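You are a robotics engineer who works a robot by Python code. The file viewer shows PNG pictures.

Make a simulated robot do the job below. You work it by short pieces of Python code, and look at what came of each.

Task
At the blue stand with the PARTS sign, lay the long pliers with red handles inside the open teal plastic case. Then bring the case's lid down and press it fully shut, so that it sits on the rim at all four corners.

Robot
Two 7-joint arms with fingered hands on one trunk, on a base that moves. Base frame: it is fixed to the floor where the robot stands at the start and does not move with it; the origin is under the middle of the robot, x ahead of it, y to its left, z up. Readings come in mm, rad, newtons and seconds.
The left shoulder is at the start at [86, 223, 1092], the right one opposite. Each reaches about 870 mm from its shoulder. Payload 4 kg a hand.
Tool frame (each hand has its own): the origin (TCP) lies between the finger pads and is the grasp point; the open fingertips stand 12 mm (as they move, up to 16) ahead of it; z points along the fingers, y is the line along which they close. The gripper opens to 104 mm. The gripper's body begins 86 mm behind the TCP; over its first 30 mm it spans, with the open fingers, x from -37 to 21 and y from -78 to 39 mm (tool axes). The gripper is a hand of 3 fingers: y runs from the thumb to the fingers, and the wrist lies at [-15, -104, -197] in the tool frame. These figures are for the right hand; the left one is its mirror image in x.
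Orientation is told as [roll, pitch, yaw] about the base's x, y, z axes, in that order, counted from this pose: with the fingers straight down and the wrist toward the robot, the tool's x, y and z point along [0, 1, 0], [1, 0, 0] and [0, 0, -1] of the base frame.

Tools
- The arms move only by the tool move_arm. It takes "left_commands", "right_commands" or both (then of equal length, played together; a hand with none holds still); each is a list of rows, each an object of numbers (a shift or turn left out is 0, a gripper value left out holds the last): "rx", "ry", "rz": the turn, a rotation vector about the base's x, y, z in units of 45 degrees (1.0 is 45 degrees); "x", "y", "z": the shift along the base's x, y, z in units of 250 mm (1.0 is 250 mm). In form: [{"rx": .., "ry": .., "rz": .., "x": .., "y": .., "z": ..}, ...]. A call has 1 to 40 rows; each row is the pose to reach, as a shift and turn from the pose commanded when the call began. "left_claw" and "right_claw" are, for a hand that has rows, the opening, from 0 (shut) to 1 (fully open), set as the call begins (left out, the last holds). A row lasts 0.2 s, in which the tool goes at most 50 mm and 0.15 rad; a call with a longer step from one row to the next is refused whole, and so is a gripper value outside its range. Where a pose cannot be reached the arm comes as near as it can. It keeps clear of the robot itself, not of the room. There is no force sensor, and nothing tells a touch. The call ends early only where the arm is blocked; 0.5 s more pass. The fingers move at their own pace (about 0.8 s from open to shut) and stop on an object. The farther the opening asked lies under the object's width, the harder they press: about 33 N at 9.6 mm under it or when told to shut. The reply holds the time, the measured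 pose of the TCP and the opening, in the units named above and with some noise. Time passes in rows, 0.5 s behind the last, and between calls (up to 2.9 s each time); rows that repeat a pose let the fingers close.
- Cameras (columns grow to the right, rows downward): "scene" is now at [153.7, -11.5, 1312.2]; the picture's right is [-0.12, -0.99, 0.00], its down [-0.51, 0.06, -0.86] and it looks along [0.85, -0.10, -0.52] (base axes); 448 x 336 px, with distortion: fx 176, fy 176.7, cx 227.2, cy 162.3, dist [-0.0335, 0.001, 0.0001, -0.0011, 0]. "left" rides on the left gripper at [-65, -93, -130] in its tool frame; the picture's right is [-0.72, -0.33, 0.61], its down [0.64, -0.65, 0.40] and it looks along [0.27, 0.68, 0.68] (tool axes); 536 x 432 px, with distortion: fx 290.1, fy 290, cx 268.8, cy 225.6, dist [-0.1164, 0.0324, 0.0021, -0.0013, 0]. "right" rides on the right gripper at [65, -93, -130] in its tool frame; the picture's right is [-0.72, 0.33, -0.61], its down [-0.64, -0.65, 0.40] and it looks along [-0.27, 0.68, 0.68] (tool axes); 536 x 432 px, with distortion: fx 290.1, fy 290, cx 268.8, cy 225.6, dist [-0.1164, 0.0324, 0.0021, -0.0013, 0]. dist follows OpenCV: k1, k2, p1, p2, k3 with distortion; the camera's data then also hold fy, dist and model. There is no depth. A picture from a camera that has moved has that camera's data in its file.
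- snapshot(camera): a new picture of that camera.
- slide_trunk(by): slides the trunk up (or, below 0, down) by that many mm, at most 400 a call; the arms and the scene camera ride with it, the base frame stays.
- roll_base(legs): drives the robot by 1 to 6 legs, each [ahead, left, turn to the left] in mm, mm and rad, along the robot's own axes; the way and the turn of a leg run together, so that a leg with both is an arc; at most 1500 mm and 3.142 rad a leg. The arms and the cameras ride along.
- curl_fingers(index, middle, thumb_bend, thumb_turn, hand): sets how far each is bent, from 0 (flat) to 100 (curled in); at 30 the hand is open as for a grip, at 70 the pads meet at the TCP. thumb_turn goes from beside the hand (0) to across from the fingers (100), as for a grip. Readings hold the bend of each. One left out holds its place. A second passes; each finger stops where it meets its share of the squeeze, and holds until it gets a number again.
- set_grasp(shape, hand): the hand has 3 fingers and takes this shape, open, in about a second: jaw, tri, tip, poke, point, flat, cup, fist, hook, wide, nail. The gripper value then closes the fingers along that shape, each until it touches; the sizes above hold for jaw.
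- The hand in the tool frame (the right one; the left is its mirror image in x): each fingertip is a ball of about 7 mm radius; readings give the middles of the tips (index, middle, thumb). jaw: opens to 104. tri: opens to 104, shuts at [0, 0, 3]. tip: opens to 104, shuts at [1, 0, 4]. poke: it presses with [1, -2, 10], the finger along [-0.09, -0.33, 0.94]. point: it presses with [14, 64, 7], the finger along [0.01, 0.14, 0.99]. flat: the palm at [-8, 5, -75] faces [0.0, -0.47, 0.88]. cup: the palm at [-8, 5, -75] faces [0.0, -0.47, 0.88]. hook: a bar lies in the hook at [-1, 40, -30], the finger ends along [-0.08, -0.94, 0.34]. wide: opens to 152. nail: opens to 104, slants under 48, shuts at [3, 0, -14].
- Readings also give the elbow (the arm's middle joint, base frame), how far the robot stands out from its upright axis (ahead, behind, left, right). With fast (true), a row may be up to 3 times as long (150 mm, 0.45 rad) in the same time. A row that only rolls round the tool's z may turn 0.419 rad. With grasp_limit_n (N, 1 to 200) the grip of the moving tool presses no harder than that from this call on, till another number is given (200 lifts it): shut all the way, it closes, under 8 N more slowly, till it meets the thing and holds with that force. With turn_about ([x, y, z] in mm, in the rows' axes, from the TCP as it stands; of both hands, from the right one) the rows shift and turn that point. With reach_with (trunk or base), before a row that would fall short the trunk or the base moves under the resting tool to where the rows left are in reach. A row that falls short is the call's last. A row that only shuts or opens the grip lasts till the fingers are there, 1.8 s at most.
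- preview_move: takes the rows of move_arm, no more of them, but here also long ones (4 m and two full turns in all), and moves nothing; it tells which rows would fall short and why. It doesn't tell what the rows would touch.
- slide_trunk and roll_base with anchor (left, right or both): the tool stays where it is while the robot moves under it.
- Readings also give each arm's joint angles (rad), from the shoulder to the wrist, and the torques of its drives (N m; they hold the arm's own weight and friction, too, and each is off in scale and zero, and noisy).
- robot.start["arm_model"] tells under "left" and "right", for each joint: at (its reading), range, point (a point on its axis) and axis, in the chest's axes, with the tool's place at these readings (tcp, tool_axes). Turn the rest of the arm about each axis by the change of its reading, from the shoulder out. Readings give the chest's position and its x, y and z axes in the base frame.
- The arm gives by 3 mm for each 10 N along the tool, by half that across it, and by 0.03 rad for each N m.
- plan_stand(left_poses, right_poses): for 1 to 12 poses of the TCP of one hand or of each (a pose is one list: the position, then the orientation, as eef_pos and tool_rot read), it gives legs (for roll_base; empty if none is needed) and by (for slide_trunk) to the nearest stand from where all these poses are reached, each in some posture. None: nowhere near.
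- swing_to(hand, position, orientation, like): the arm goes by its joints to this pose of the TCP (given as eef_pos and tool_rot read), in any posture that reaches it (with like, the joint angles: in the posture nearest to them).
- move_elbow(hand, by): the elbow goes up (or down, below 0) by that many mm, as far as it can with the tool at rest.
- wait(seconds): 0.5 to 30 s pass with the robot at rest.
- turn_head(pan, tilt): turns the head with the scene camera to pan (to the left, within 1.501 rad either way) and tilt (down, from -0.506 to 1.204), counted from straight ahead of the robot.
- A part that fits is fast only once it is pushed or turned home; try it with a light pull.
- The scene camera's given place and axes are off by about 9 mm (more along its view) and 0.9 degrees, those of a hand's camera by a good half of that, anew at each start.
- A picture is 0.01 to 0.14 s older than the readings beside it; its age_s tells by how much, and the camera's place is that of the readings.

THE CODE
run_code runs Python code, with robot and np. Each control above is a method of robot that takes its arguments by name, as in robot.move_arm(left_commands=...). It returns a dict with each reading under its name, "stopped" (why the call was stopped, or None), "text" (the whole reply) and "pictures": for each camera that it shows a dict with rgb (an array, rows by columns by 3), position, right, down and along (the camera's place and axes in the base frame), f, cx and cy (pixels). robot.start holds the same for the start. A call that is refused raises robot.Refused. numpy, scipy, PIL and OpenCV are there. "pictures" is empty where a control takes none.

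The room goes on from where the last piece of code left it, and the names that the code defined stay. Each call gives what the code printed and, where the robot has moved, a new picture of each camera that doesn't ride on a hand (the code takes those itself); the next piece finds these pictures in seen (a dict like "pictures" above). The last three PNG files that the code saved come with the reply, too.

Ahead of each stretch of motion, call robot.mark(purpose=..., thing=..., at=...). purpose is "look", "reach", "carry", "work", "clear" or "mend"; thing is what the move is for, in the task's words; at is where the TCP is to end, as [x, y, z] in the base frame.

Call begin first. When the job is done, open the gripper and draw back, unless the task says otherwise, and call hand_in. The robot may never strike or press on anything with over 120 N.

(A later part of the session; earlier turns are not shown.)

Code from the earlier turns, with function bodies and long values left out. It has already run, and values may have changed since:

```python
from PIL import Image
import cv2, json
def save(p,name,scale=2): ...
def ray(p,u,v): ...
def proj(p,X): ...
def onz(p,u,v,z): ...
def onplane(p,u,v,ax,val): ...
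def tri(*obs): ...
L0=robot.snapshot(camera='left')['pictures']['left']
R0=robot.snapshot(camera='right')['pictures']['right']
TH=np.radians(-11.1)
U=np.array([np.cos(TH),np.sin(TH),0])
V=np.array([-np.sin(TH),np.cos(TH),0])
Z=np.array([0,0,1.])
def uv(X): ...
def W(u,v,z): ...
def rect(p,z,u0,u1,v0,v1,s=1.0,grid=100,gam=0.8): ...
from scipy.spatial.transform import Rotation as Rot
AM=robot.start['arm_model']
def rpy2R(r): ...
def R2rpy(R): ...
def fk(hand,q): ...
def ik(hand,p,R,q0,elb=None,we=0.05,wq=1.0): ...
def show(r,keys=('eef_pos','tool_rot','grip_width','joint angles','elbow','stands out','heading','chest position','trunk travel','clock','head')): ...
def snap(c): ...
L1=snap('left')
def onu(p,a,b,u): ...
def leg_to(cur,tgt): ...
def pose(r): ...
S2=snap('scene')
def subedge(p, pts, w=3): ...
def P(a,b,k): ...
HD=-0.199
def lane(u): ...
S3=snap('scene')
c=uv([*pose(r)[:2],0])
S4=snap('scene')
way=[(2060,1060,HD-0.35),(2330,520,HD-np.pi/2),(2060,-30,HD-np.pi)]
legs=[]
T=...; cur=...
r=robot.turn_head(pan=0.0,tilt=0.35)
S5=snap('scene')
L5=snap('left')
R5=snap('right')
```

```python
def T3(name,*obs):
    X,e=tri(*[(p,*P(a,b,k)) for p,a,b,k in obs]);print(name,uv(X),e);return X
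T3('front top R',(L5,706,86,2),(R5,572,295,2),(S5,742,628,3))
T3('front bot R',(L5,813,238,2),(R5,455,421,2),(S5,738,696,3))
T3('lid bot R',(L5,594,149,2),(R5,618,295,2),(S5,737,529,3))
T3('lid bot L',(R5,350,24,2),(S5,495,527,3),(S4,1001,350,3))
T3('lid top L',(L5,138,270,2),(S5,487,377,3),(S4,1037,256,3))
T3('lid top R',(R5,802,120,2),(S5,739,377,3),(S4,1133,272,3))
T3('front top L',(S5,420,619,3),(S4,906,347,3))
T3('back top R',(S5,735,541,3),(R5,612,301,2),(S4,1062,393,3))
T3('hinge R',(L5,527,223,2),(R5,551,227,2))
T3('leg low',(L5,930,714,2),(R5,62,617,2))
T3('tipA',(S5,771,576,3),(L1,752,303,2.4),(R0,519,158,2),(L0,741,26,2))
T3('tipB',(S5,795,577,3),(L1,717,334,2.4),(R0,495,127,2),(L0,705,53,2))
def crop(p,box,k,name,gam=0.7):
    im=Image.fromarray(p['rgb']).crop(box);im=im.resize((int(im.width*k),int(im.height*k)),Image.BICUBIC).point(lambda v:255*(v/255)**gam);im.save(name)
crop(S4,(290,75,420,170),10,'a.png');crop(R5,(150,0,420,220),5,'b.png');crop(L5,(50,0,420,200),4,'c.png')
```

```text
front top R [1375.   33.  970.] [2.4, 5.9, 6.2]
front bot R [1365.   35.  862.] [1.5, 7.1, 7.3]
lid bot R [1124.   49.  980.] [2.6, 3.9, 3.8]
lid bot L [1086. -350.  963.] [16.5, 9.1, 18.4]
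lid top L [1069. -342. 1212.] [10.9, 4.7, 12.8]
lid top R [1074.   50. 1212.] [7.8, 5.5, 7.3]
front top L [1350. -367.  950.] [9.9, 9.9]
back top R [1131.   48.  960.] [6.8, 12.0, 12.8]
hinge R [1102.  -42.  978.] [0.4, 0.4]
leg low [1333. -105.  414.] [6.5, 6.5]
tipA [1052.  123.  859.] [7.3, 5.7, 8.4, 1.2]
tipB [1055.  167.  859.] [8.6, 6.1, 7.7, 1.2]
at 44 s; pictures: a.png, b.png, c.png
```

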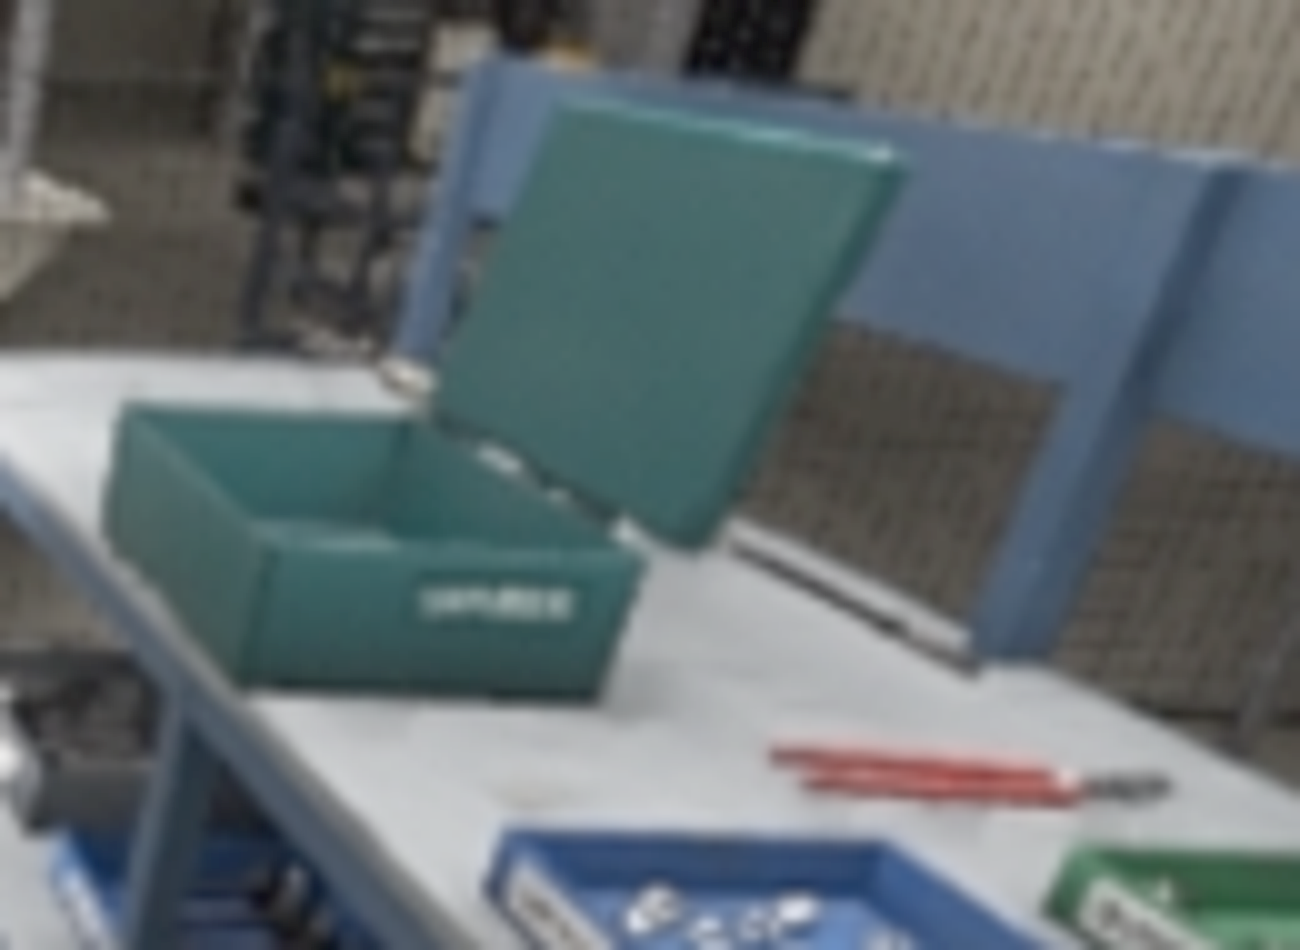

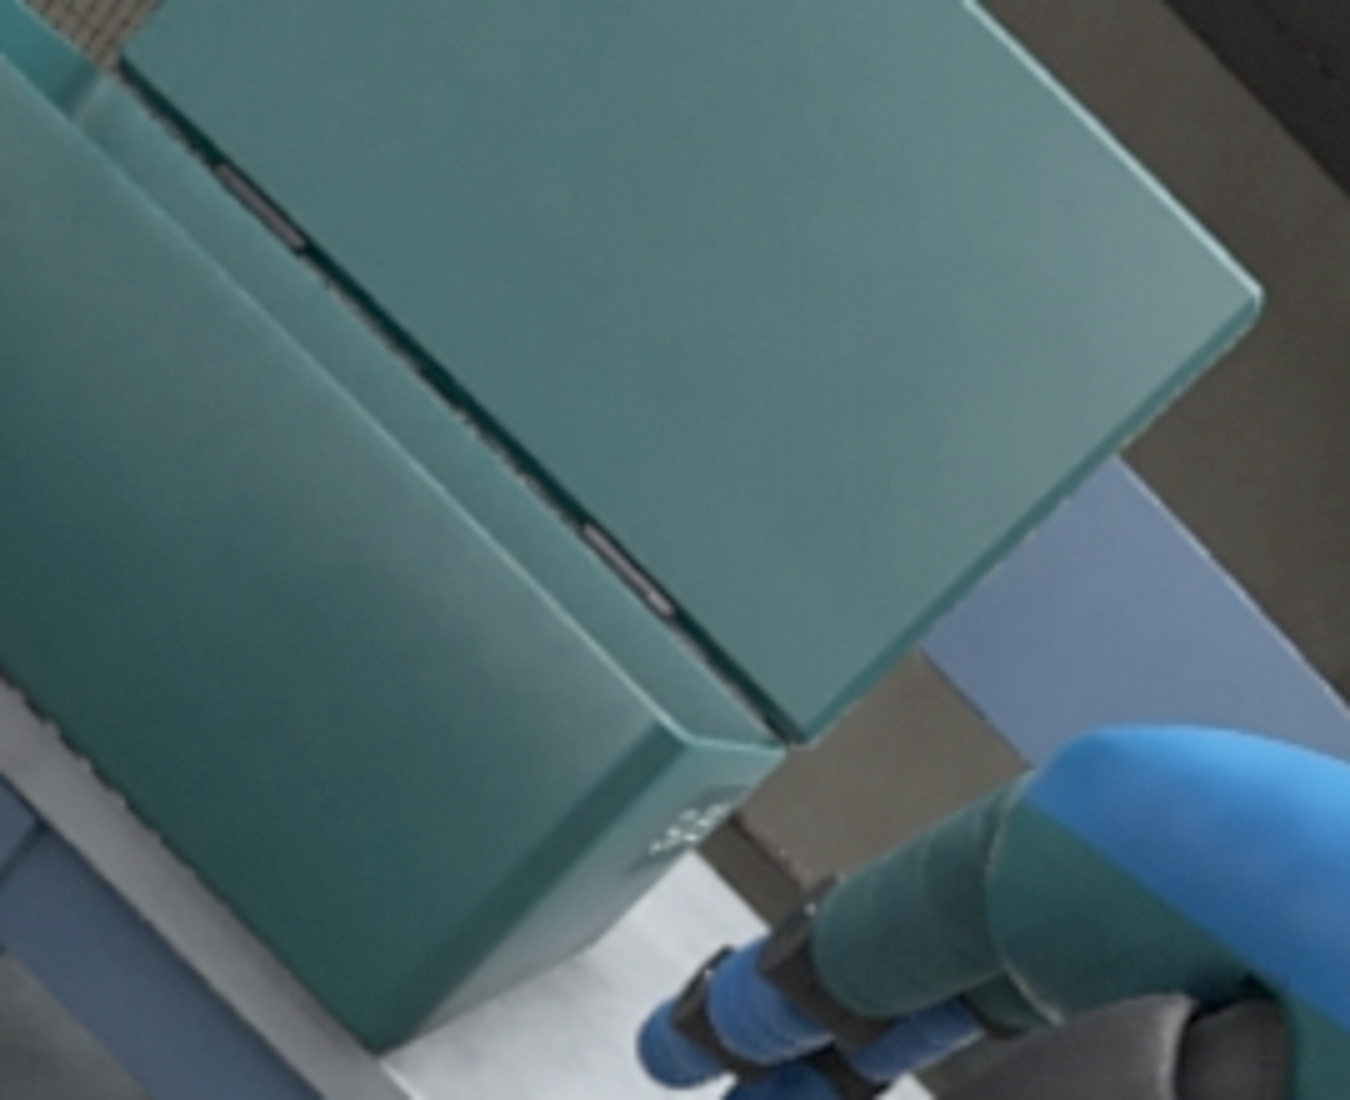

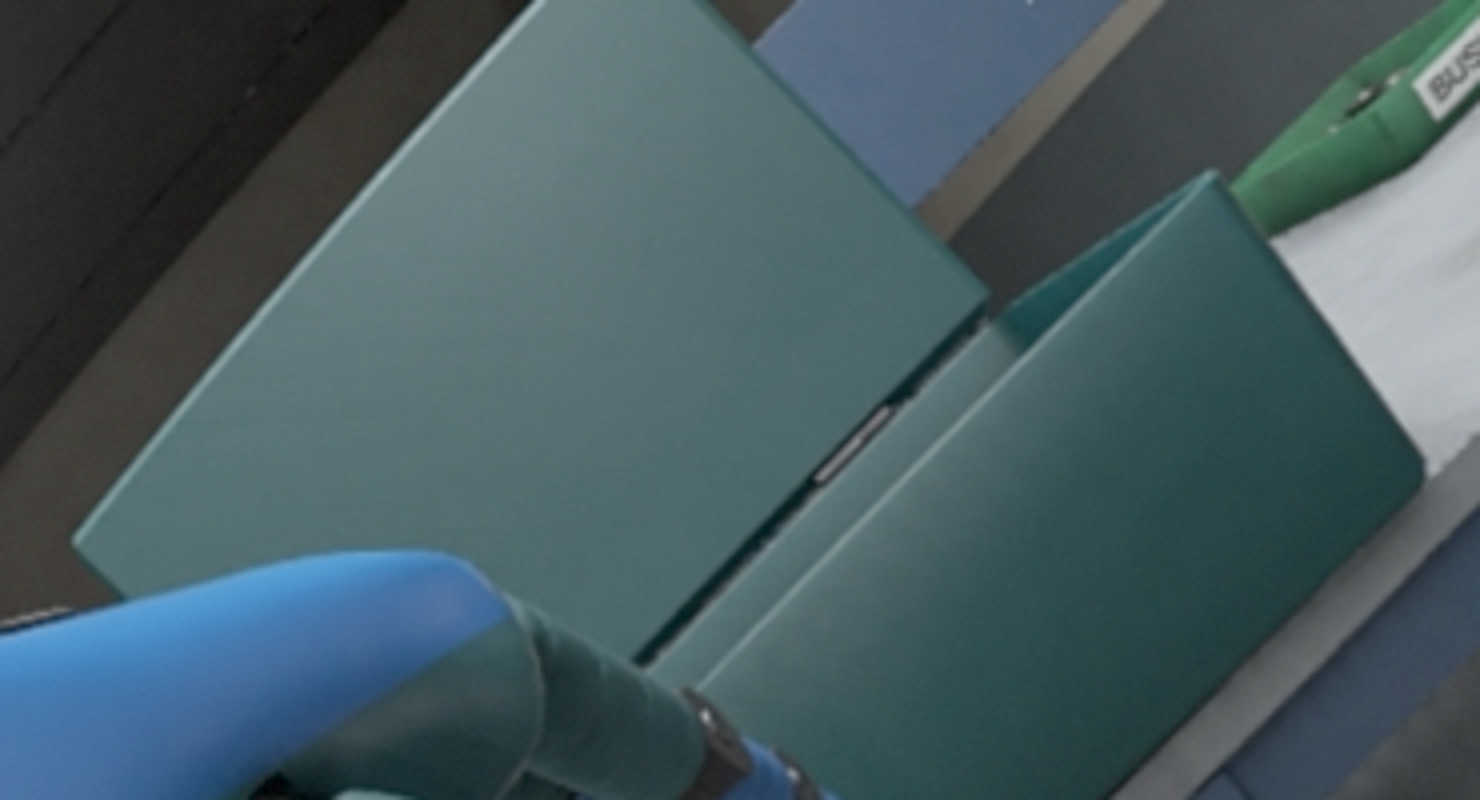

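```python
robot.mark(purpose="look", thing="room for the base at the blue stand", at=np.round(r['right_eef_pos']).tolist())
r=robot.turn_head(pan=0.0,tilt=1.0)
S6=snap('scene');save(S6,'scene.png',3)
Image.fromarray(rect(S6,0,1200,2400,-700,600,s=1.3,grid=100)).save('a.png')
```

```text
at 45 s; pictures: scene, scene.png, a.png
```

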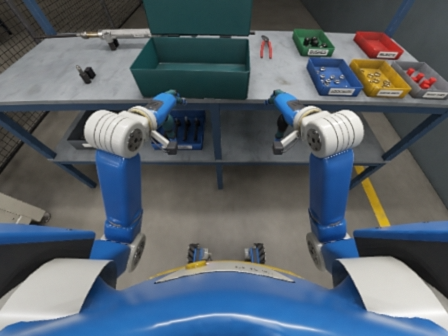

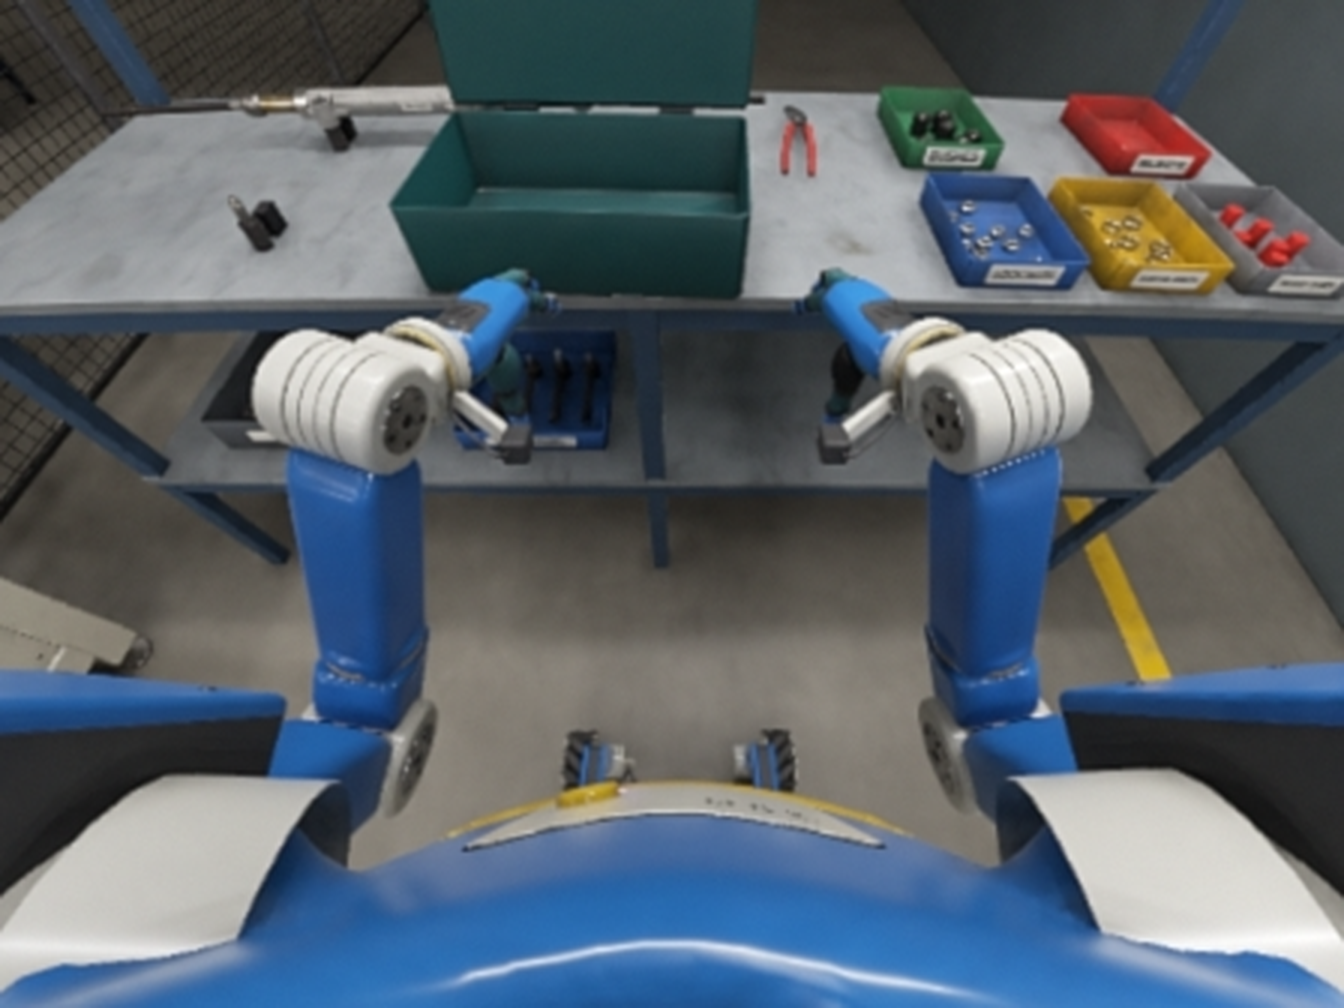

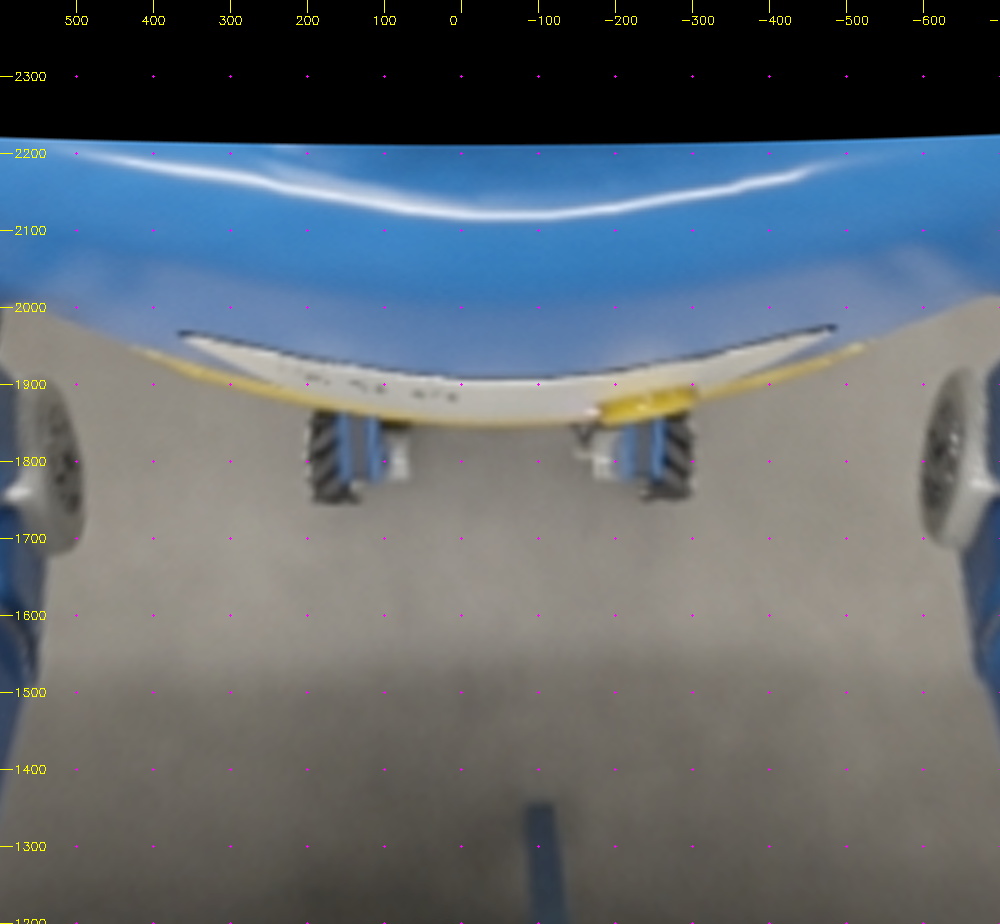

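```python
def Rax(a,t): return Rot.from_rotvec(np.array(a,float)/np.linalg.norm(a)*t).as_matrix()
def frame(y,z):
    z=np.array(z,float);z/=np.linalg.norm(z);y=np.array(y,float);y=y-z*(y@z);y/=np.linalg.norm(y);return np.stack([np.cross(y,z),y,z],1)
d2r=np.pi/180
def lidpose(a,r=205,tilt=25,v=25,yaw=0):
    e=np.cos(a*d2r)*U+np.sin(a*d2r)*Z;n=-np.sin(a*d2r)*U+np.cos(a*d2r)*Z
    p=W(1120,v,972)+r*e+10*n
    z=-V*np.cos(tilt*d2r)-n*np.sin(tilt*d2r)
    R=frame(n,z);R=Rax(n,yaw*d2r)@R
    return p,R
KP={'grasp':(W(930,160,862),frame(-V,-Z*np.cos(5*d2r)-U*np.sin(5*d2r))),
'pre':(W(1200,170,1080),frame(-V,-Z-0.2*U)),
'place':(W(1247,-140,868),frame(-U,-Z)),
'lid102':lidpose(102),'lid55':lidpose(55),'lid6':lidpose(6),
'press':(W(1335,-160,1000),frame(-V,-Z))}
def toChest(p,R,st):
    uc,vc,phi,dz=st;h=TH+np.pi+phi*d2r;Rb=Rax(Z,h);c=W(uc,vc,1084+dz)+Rb@np.array([2.4,0,0])
    return Rb.T@(p-c),Rb.T@R,Rb,c
rg=np.array(AM['right']['range'])
def best(p,R,st,n=6):
    pc,Rc,Rb,c=toChest(p,R,st);out=[]
    for q0_ in [[0.93,0.88,-0.24,2.16,0.98,-2.0,0.9],[1.2,1.2,0,1.0,1.0,-1.2,0.5],[0.5,1.4,-0.5,1.5,0.5,-1.0,1.5],[1.2,1.5,0.8,1.2,0,-1,0],[0,1.0,-0.5,2.0,0.5,-0.5,0],[0,1.0,0,2.0,-1,0.5,0]]:
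        q,e,er,pts=ik('right',pc,Rc,np.array(q0_),wq=0.3)
        m=np.minimum(q-rg[:,0],rg[:,1]-q).min()
        out.append((e+200*er-min(m,0.3),q,pts,e,m))
    out.sort(key=lambda t:t[0]);_,q,pts,e,m=out[0]
    return q,e,m,uv(Rb@pts[3]+c),uv(Rb@pts[5]+c)
for st in [(1730,400,75,80),(1730,330,65,80),(1710,420,88,60)]:
    print(st)
    for k,(p,R) in KP.items():
        q,e,m,el,wr=best(p,R,st);print('  ',k,q.round(2),'err',round(e,1),'margin',round(m,2),'elbow',el,'wrist',wr)
```

```text
(1730, 400, 75, 80)
   grasp [ 0.35  0.79  1.    1.06  0.7  -1.63 -1.21] err 0.0 margin 0.38 elbow [1234.  343.  981.] wrist [ 932.  264. 1060.]
   pre [-0.42  1.21  0.99  2.29  1.46 -1.56 -0.  ] err 0.0 margin 0.23 elbow [1216.  533. 1086.] wrist [1224.  274. 1276.]
   place [ 1.12  0.91 -1.19  1.4  -2.3   1.7  -1.13] err 0.0 margin 0.31 elbow [1246.  174. 1118.] wrist [1351. -125. 1065.]
   lid102 [ 0.46  0.46  1.09  1.85  1.03 -1.42  1.12] err 0.0 margin 0.59 elbow [1305.  276.  928.] wrist [1082.  248. 1158.]
   lid55 [-0.43  0.96  0.57  2.32  0.69 -0.34  1.45] err 0.0 margin 0.19 elbow [1259.  545. 1007.] wrist [1230.  248. 1127.]
   lid6 [-0.51  0.68  0.16  2.36  0.67 -0.01  0.17] err 0.0 margin 0.16 elbow [1336.  565.  943.] wrist [1309.  248.  991.]
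   press [ 0.84  0.96 -0.48  1.71  1.02 -1.38  0.4 ] err 0.0 margin 0.63 elbow [1222.  227. 1080.] wrist [1320.  -56. 1197.]
(1730, 330, 65, 80)
   grasp [ 0.4   0.75  0.85  1.09  0.76 -1.65 -1.22] err 0.0 margin 0.36 elbow [1235.  334.  977.] wrist [ 932.  264. 1060.]
   pre [-0.37  1.25  0.92  2.32  1.55 -1.52 -0.06] err 0.0 margin 0.2 elbow [1237.  538. 1093.] wrist [1224.  274. 1276.]
   place [ 1.16  0.83 -1.25  1.54 -2.31  1.73 -1.09] err 0.0 margin 0.27 elbow [1229.  168. 1118.] wrist [1351. -125. 1065.]
   lid102 [ 0.46  0.41  0.97  1.88  1.1  -1.44  1.14] err 0.0 margin 0.57 elbow [1300.  270.  924.] wrist [1082.  248. 1158.]
   lid55 [-0.85  1.49  0.63  2.33  2.15  0.35  0.3 ] err 0.0 margin 0.18 elbow [1245.  565. 1179.] wrist [1230.  248. 1127.]
   lid6 [-0.51  0.82  0.05  2.4   0.69  0.08  0.2 ] err 0.0 margin 0.12 elbow [1339.  567.  971.] wrist [1309.  248.  991.]
   press [ 0.89  0.88 -0.56  1.83  1.03 -1.4   0.43] err 0.0 margin 0.6 elbow [1212.  221. 1075.] wrist [1320.  -56. 1197.]
(1710, 420, 88, 60)
   grasp [-0.24  0.97  0.99  1.18  1.22 -1.44 -1.  ] err 0.0 margin 0.56 elbow [1208.  413.  987.] wrist [ 932.  264. 1060.]
   pre [-0.66  1.05  1.37  2.34  1.52 -1.69  0.  ] err 0.0 margin 0.17 elbow [1208.  506. 1054.] wrist [1224.  274. 1276.]
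   place [ 0.91  1.19 -0.98  1.58 -2.28  1.78 -1.08] err 0.0 margin 0.23 elbow [1220.  166. 1104.] wrist [1351. -125. 1065.]
   lid102 [ 0.47  0.54  1.41  1.93  0.97 -1.63  1.11] err 0.0 margin 0.38 elbow [1298.  213.  922.] wrist [1082.  248. 1158.]
   lid55 [-0.72  0.81  0.91  2.41  0.78 -0.36  1.43] err 0.0 margin 0.1 elbow [1257.  541.  997.] wrist [1230.  248. 1127.]
   lid6 [-0.74  0.55  0.4   2.47 -0.07 -0.02  0.93] err 0.0 margin 0.04 elbow [1333.  565.  942.] wrist [1309.  248.  991.]
   press [ 0.56  1.02 -0.07  1.83  0.96 -1.56  0.39] err 0.0 margin 0.45 elbow [1222.  201. 1030.] wrist [1320.  -56. 1197.]
at 45 s; pictures: none, as the robot has not moved
```

```python
from scipy.spatial.transform import Slerp
from scipy.interpolate import CubicSpline, PchipInterpolator
def cur(r,h='right'): return np.array(r[h+'_eef_pos'],float),rpy2R(r[h+'_tool_rot'])
def rows_from(p0,R0,poses):
    out=[]
    for p,R in poses:
        d=(p-p0)/250;w=Rot.from_matrix(R@R0.T).as_rotvec()/(np.pi/4)
        out.append(dict(x=float(d[0]),y=float(d[1]),z=float(d[2]),rx=float(w[0]),ry=float(w[1]),rz=float(w[2])))
    return out
def path(p0,R0,way,step=40,rstep=0.12,ease=True):
    ps=np.array([p0]+[w[0] for w in way]);Rs=Rot.from_matrix([R0]+[w[1] for w in way])
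    seg=[max(np.linalg.norm(ps[i+1]-ps[i])/step,(Rs[i+1]*Rs[i].inv()).magnitude()/rstep,1e-3) for i in range(len(way))]
    s=np.r_[0,np.cumsum(seg)];f=PchipInterpolator(s,ps);sl=Slerp(s,Rs)
    n=max(int(np.ceil(s[-1]+(1 if ease else 0))),1)
    while True:
        w=np.ones(n)
        if ease and n>=4: w[0]=w[-1]=0.5
        t=np.clip(np.cumsum(w)/w.sum()*s[-1],0,s[-1])
        P_=np.vstack([p0,f(t)]);Q=sl(np.r_[0,t])
        if np.linalg.norm(np.diff(P_,axis=0),axis=1).max()<=min(step*1.15,48) and (Q[1:]*Q[:-1].inv()).magnitude().max()<0.145: break
        n+=1
    return [(P_[i],Q[i].as_matrix()) for i in range(1,n+1)]
def go(way,step=40,rstep=0.12,preview=False,start=None,**kw):
    global r
    p0,R0=start if start is not None else cur(r)
    rows=rows_from(p0,R0,path(p0,R0,way,step,rstep))
    if preview:
        o=robot.preview_move(right_commands=rows);print(len(rows),o['text'][:600]);return o
    r=robot.move_arm(right_commands=rows,**kw);st()
    return r
def st():
    p,R=cur(r);print('stopped',r['stopped'],'| tcp uv',np.round([p@U,p@V,p[2]],1),'y',np.round([R[:,1]@U,R[:,1]@V,R[2,1]],3),'z',np.round([R[:,2]@U,R[:,2]@V,R[2,2]],3),'grip',r['right_grip_width'],'\n  q',r['right_joint angles'],'elbow',uv(r['right_elbow']),'tau',r['right_joint torques'],'t',r['clock'])
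ST=(1730,400,75,160)
pre=(W(1230,190,1070),frame(-V,-Z-0.2*U))
pc,Rc,_,_=toChest(*pre,ST);print(pc)
robot.mark(purpose="reach", thing="long pliers with red handles", at=W(930,160,862).round().tolist())
r=robot.slide_trunk(by=160);show(r,('chest position','eef_pos'))
Rb=Rax(Z,pose(r)[2]);c=np.array(r['chest position'])
tgt=(Rb@pc+c,Rb@Rc);print(uv(tgt[0]))
o=go([tgt],preview=True)
```

```text
[ 329.854 -428.611 -174.   ]
stopped: None
  left_eef_pos [1484.3, -477.5, 1083.5]
  right_eef_pos [1537.1, -204.0, 1082.3]
  chest position [2004.3, -435.7, 1243.9]
[1717.  384. 1070.]
10 right hand would fall short: row 1, 2, 3, 4, 5, 6, 7, 8, 9, 10 (row 1: joint 4 at its end (1 is at the shoulder); short by 7.0 mm and 0.017 rad; another posture of the arm reaches the last pose; with reach_with the robot looks for a place from which the rows are in reach)
right fingertips at the last pose, as now bent (base frame): [[1702.0, 38.0, 1068.0], [1700.0, 54.0, 1071.0], [1818.0, 52.0, 1070.0]]
at 48 s; pictures: scene
```

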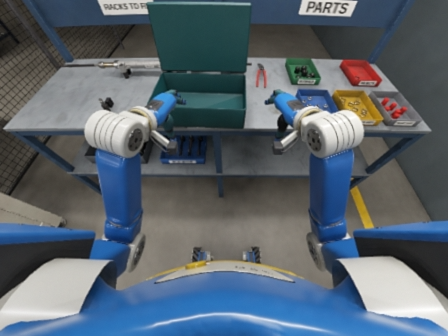

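```python
S7=seen['scene']
pre=(W(1100,200,1050),frame(-V,-Z-0.15*U))
pc,Rc,_,_=toChest(*pre,ST);print(pc)
p0,R0_=cur(r)
tgt=(Rb@pc+c,Rb@Rc)
Rm=Slerp([0,1],Rot.from_matrix([R0_,tgt[1]]))(0.4).as_matrix()
way=[(Rb@np.array([510,-350,-180.])+c,Rm),tgt]
o=go(way,preview=True)
if 'fall short' not in o['text']:
    go(way); show(r,('stands out',))
```

```text
[ 353.841 -556.769 -194.   ]
13 every row is in reach
right fingertips at the last pose, as now bent (base frame): [[1702.0, 168.0, 1049.0], [1700.0, 185.0, 1050.0], [1818.0, 183.0, 1050.0]]
stopped None | tcp uv [1692.8  513.2 1050.5] y [-0.964 -0.267  0.009] z [-0.048  0.141 -0.989] grip 103.5 
  q [-0.176, 0.773, 0.927, 2.028, 1.164, -1.738, -0.534] elbow [2015.  426. 1034.] tau [2.09, 12.11, 4.6, 2.36, 0.31, 0.54, 0.01] t 51.3
stopped: None
  stands out [573.0, 339.0, 330.0, 616.0]
at 51 s; pictures: scene
```

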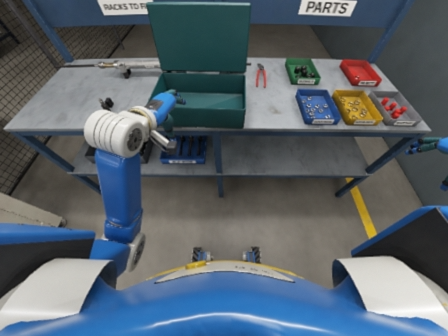

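```python
T=W(1735,400,0);lg=leg_to(pose(r),[T[0],T[1],TH+np.pi+75*d2r]);print(lg)
# check the hand's way
x,y,h=pose(r);ph=Rax(Z,-h)@(cur(r)[0]-np.array([x,y,0]))
for s in np.linspace(0,1,6):
    th=lg[2]*s;d=Rax(Z,h+th/2)@np.array([lg[0]*s,lg[1]*s,0])*np.sinc(th/2/np.pi);cc=np.array([x,y,0])+d
    print(uv(cc),uv(cc+Rax(Z,h+th)@ph))
r=robot.roll_base(legs=[lg]);show(r,('heading','stands out'));print(uv([*pose(r)[:2],0]))
r=robot.turn_head(pan=-0.85,tilt=0.6);st()
S8=snap('scene');R8=snap('right');save(S8,'scene.png',3);save(R8,'right.png',2)
```

```text
[-20.68075263652898, -586.3098143882346, 1.2998580456141697]
[2054.  -43.    0.] [1693.  513. 1051.]
[2042.   73.    0.] [1550.  518. 1051.]
[2000.  182.    0.] [1410.  486. 1050.]
[1932.  277.    0.] [1284.  419. 1051.]
[1841.  352.    0.] [1179.  322. 1051.]
[1735.  400.    0.] [1102.  201. 1050.]
stopped: None
  robot x, y, heading [1782.2, 62.7, -2.029]
  stands out [573.0, 334.0, 328.0, 617.0]
[1737.  405.    0.]
stopped None | tcp uv [1106.9  204.4 1052.1] y [-0.001 -1.     0.008] z [-0.147 -0.008 -0.989] grip 103.5 
  q [-0.175, 0.775, 0.925, 2.026, 1.164, -1.738, -0.534] elbow [1276.  491. 1035.] tau [2.95, 12.87, 4.84, 2.7, 0.27, 0.51, 0.0] t 56.4
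at 56 s; pictures: scene, scene.png, right.png
```

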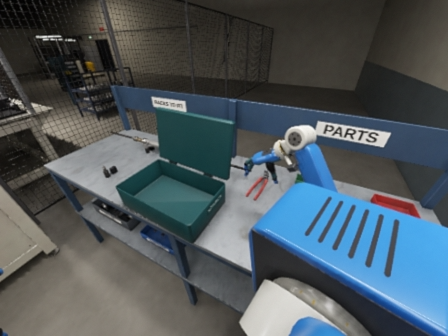

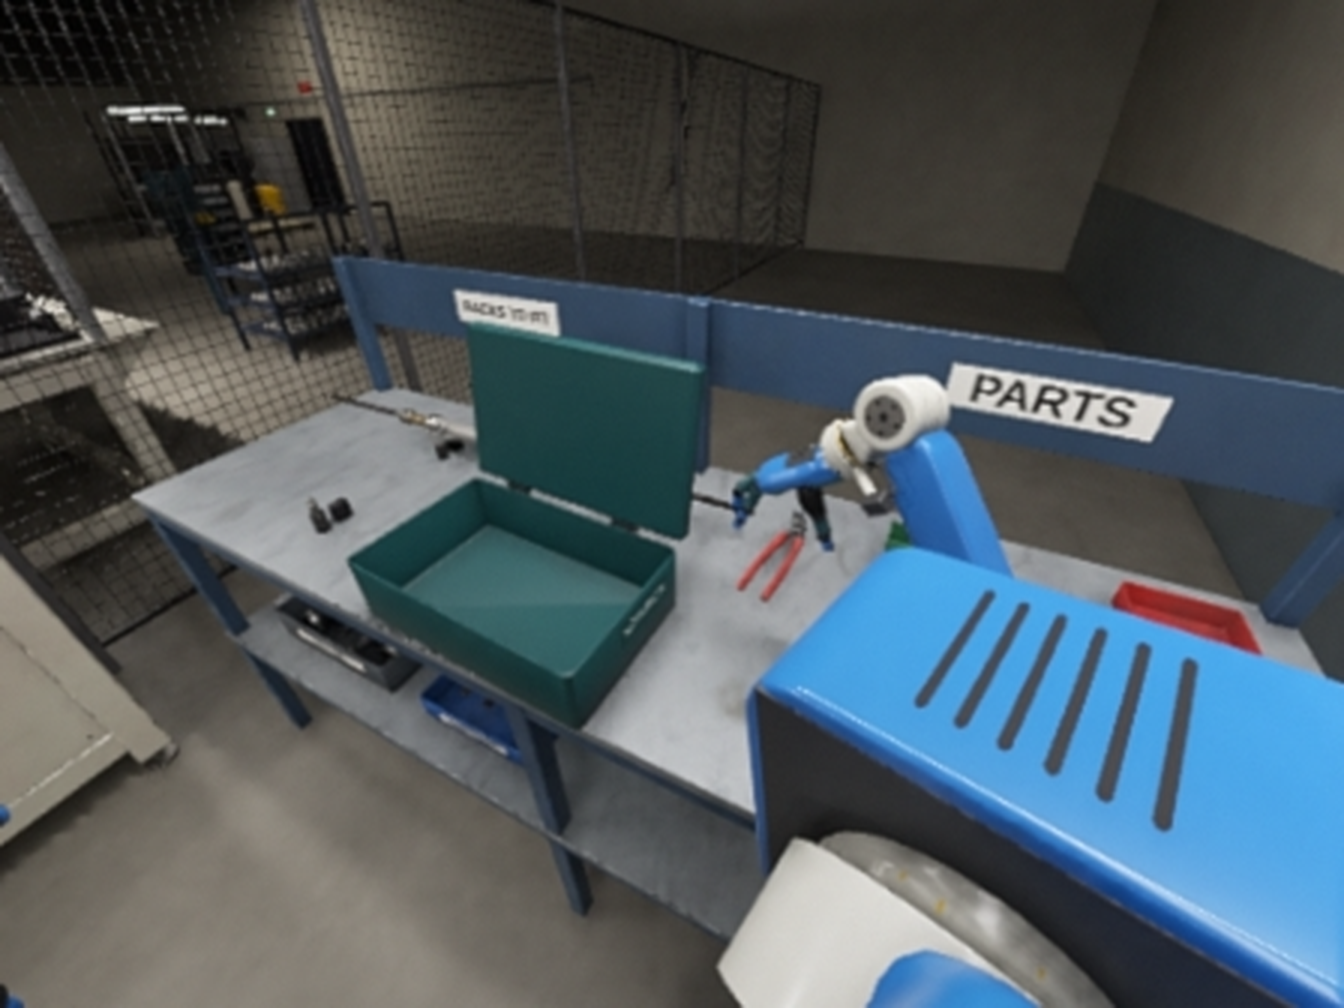

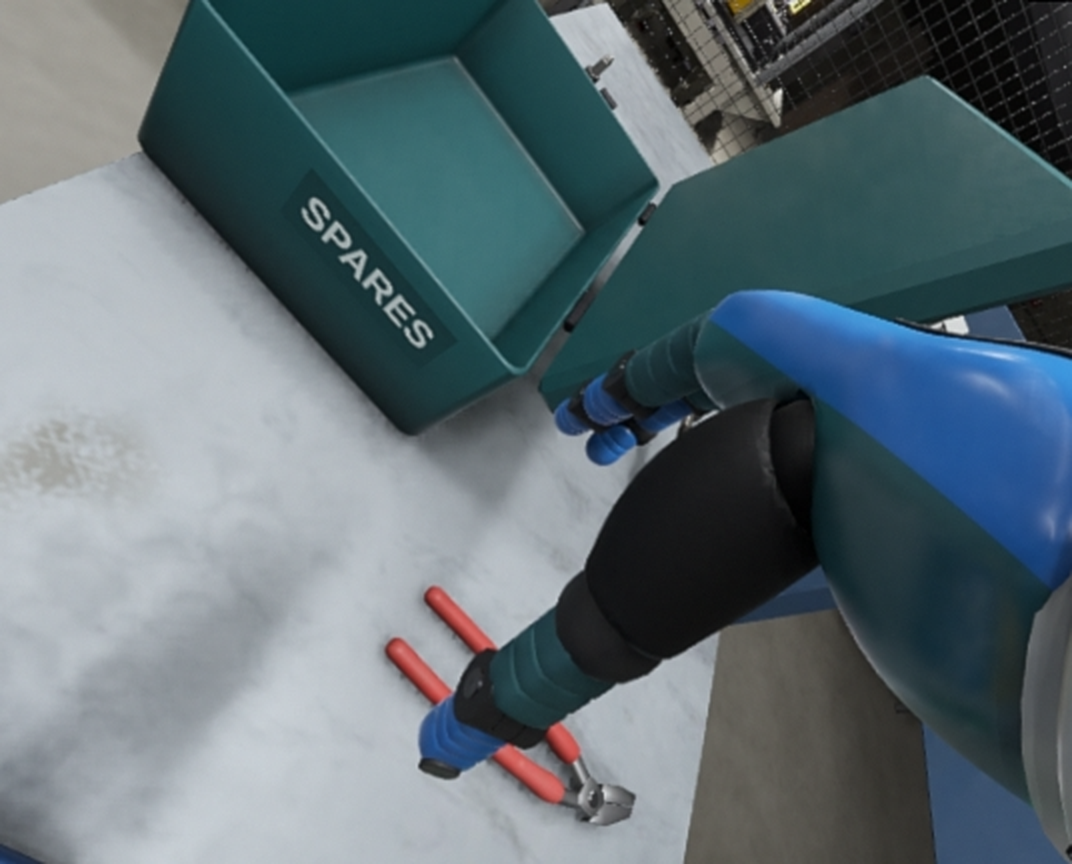

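```python
Rg=frame(-V,-Z-0.03*U)
way=[(W(935,168,1000),Rg)]
o=go(way+[(W(930,160,862),Rg)],preview=True)
if 'fall short' not in o['text']:
    go(way,right_claw=0.70)
    R9=snap('right');save(R9,'right.png',2);r9=r
    print(r['right_fingertips'])
    Image.fromarray(np.hstack([rect(R8,860,760,1200,0,300,s=0.5,grid=50),rect(R9,860,760,1200,0,300,s=0.5,grid=50)])).save('a.png')
```

```text
11 every row is in reach
right fingertips at the last pose, as now bent (base frame): [[938.0, -81.0, 858.0], [921.0, -78.0, 858.0], [954.0, 35.0, 859.0]]
stopped None | tcp uv [ 935.2  167.  1000.2] y [ 0.006 -1.    -0.002] z [-0.027  0.002 -1.   ] grip 72.3 
  q [0.202, 1.056, 0.693, 1.025, 1.159, -1.564, -0.998] elbow [1208.  402. 1111.] tau [6.69, 17.26, 4.51, 4.5, 0.5, 0.39, 0.1] t 58.1
[[5.8, 43.3, 3.8], [-10.7, 43.8, 4.0], [0.3, -43.8, 2.8]]
at 58 s; pictures: scene, right.png, a.png
```

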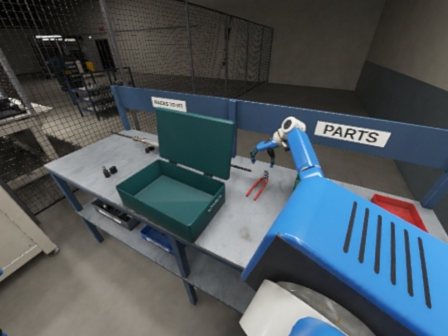

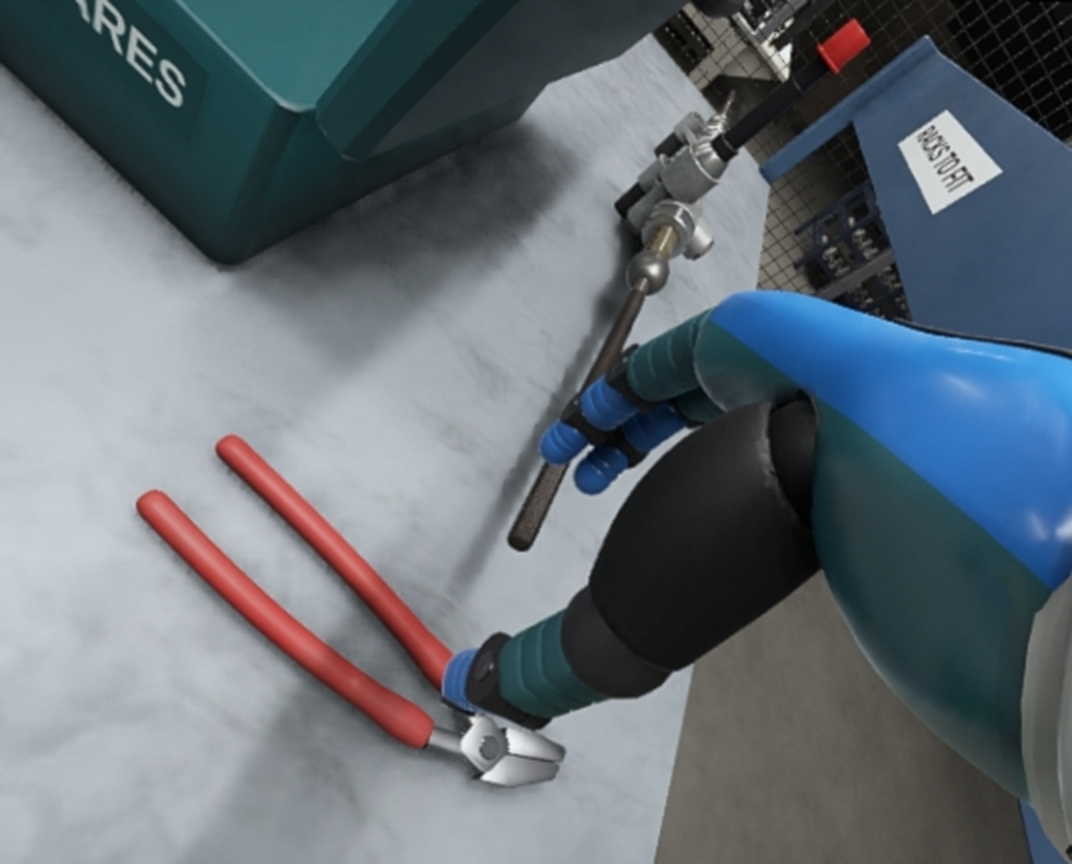

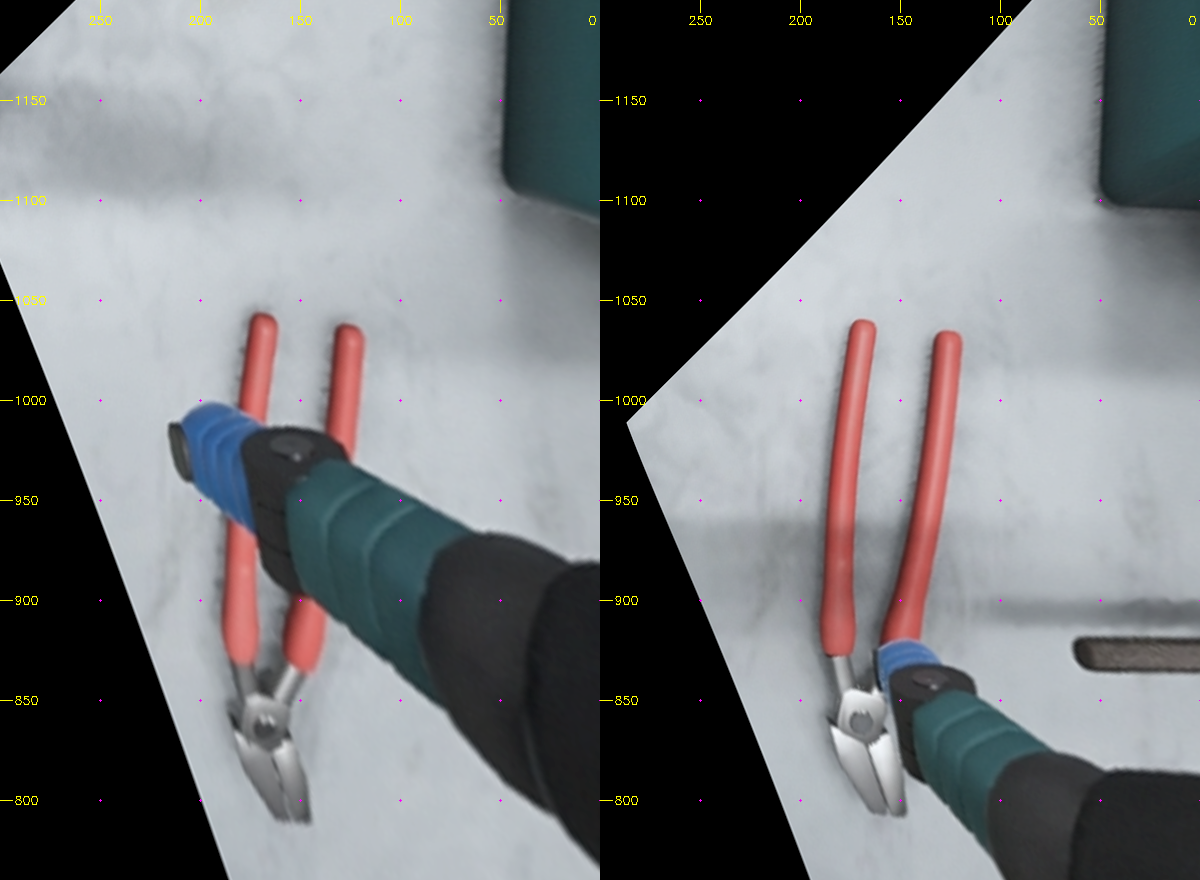

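```python
T3('endA',(R9,229,447,2),(R8,434,596,2));T3('endB',(R9,150,503,2),(R8,396,649,2))
T3('endA+0',(R9,229,447,2),(R8,434,596,2),(R0,514,158,2));T3('endB+0',(R9,150,503,2),(R8,396,649,2),(R0,491,127,2))
T3('pivot',(R9,488,746,2),(R8,592,800,2));T3('sleeveB',(R9,426,733,2),(R8,559,792,2),(R0,390,132,2))
T3('rod',(R9,519,543,2),(R0,499,162,2),(L1,767,247,2.4))
T3('case top',(R9,300,110,2),(R8,519,373,2));T3('case bot',(R9,228,266,2),(R8,412,434,2))
def hp(im):
    g=cv2.cvtColor(im,cv2.COLOR_RGB2GRAY).astype(np.float32);return cv2.GaussianBlur(g,(0,0),1.5)-cv2.GaussianBlur(g,(0,0),6)
for box in [(1045,1095,60,170),(960,1030,50,110)]:
  for z in (835,845,855):
    a=hp(rect(R8,z,box[0]-15,box[1]+15,box[2]-15,box[3]+15,grid=0));b=hp(rect(R9,z,*box,grid=0))
    m=cv2.matchTemplate(a,b,cv2.TM_CCOEFF_NORMED);i=np.unravel_index(m.argmax(),m.shape);print(box,z,np.array(i)-15,round(float(m.max()),2))
def tips(r,h='right'):
    p,R=cur(r,h);return [p+R@np.array(t) for t in r[h+'_fingertips']]
im=cv2.resize(R9['rgb'],None,fx=6,fy=6,interpolation=cv2.INTER_CUBIC)
for t in tips(r9):
    q=proj(R9,t)[0];d=(t-R9['position'])@R9['along'];cv2.circle(im,tuple(((q+0.5)*6).astype(int).tolist()),int(7/d*290*6),(255,255,0),1)
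Image.fromarray(im[1100:2400,1100:2200]).save('a.png')
```

```text
endA [1030.  124.  857.] [0.5, 0.5]
endB [1036.  168.  858.] [0.4, 0.4]
endA+0 [1031.  128.  862.] [1.4, 2.2, 1.7]
endB+0 [1036.  170.  862.] [1.1, 1.9, 1.9]
pivot [843. 171. 865.] [0.1, 0.1]
sleeveB [878. 182. 866.] [0.3, 1.8, 1.6]
rod [899.  97. 916.] [2.3, 1.0, 2.8]
case top [1103.   36.  960.] [0.1, 0.1]
case bot [1103.   36.  849.] [1.0, 1.0]
(1045, 1095, 60, 170) 835 [8 2] 0.54
(1045, 1095, 60, 170) 845 [0 1] 0.51
(1045, 1095, 60, 170) 855 [-5  1] 0.5
(960, 1030, 50, 110) 835 [ 7 -9] 0.58
(960, 1030, 50, 110) 845 [-9 -6] 0.34
(960, 1030, 50, 110) 855 [-5  2] 0.51
at 58 s; pictures: a.png
```

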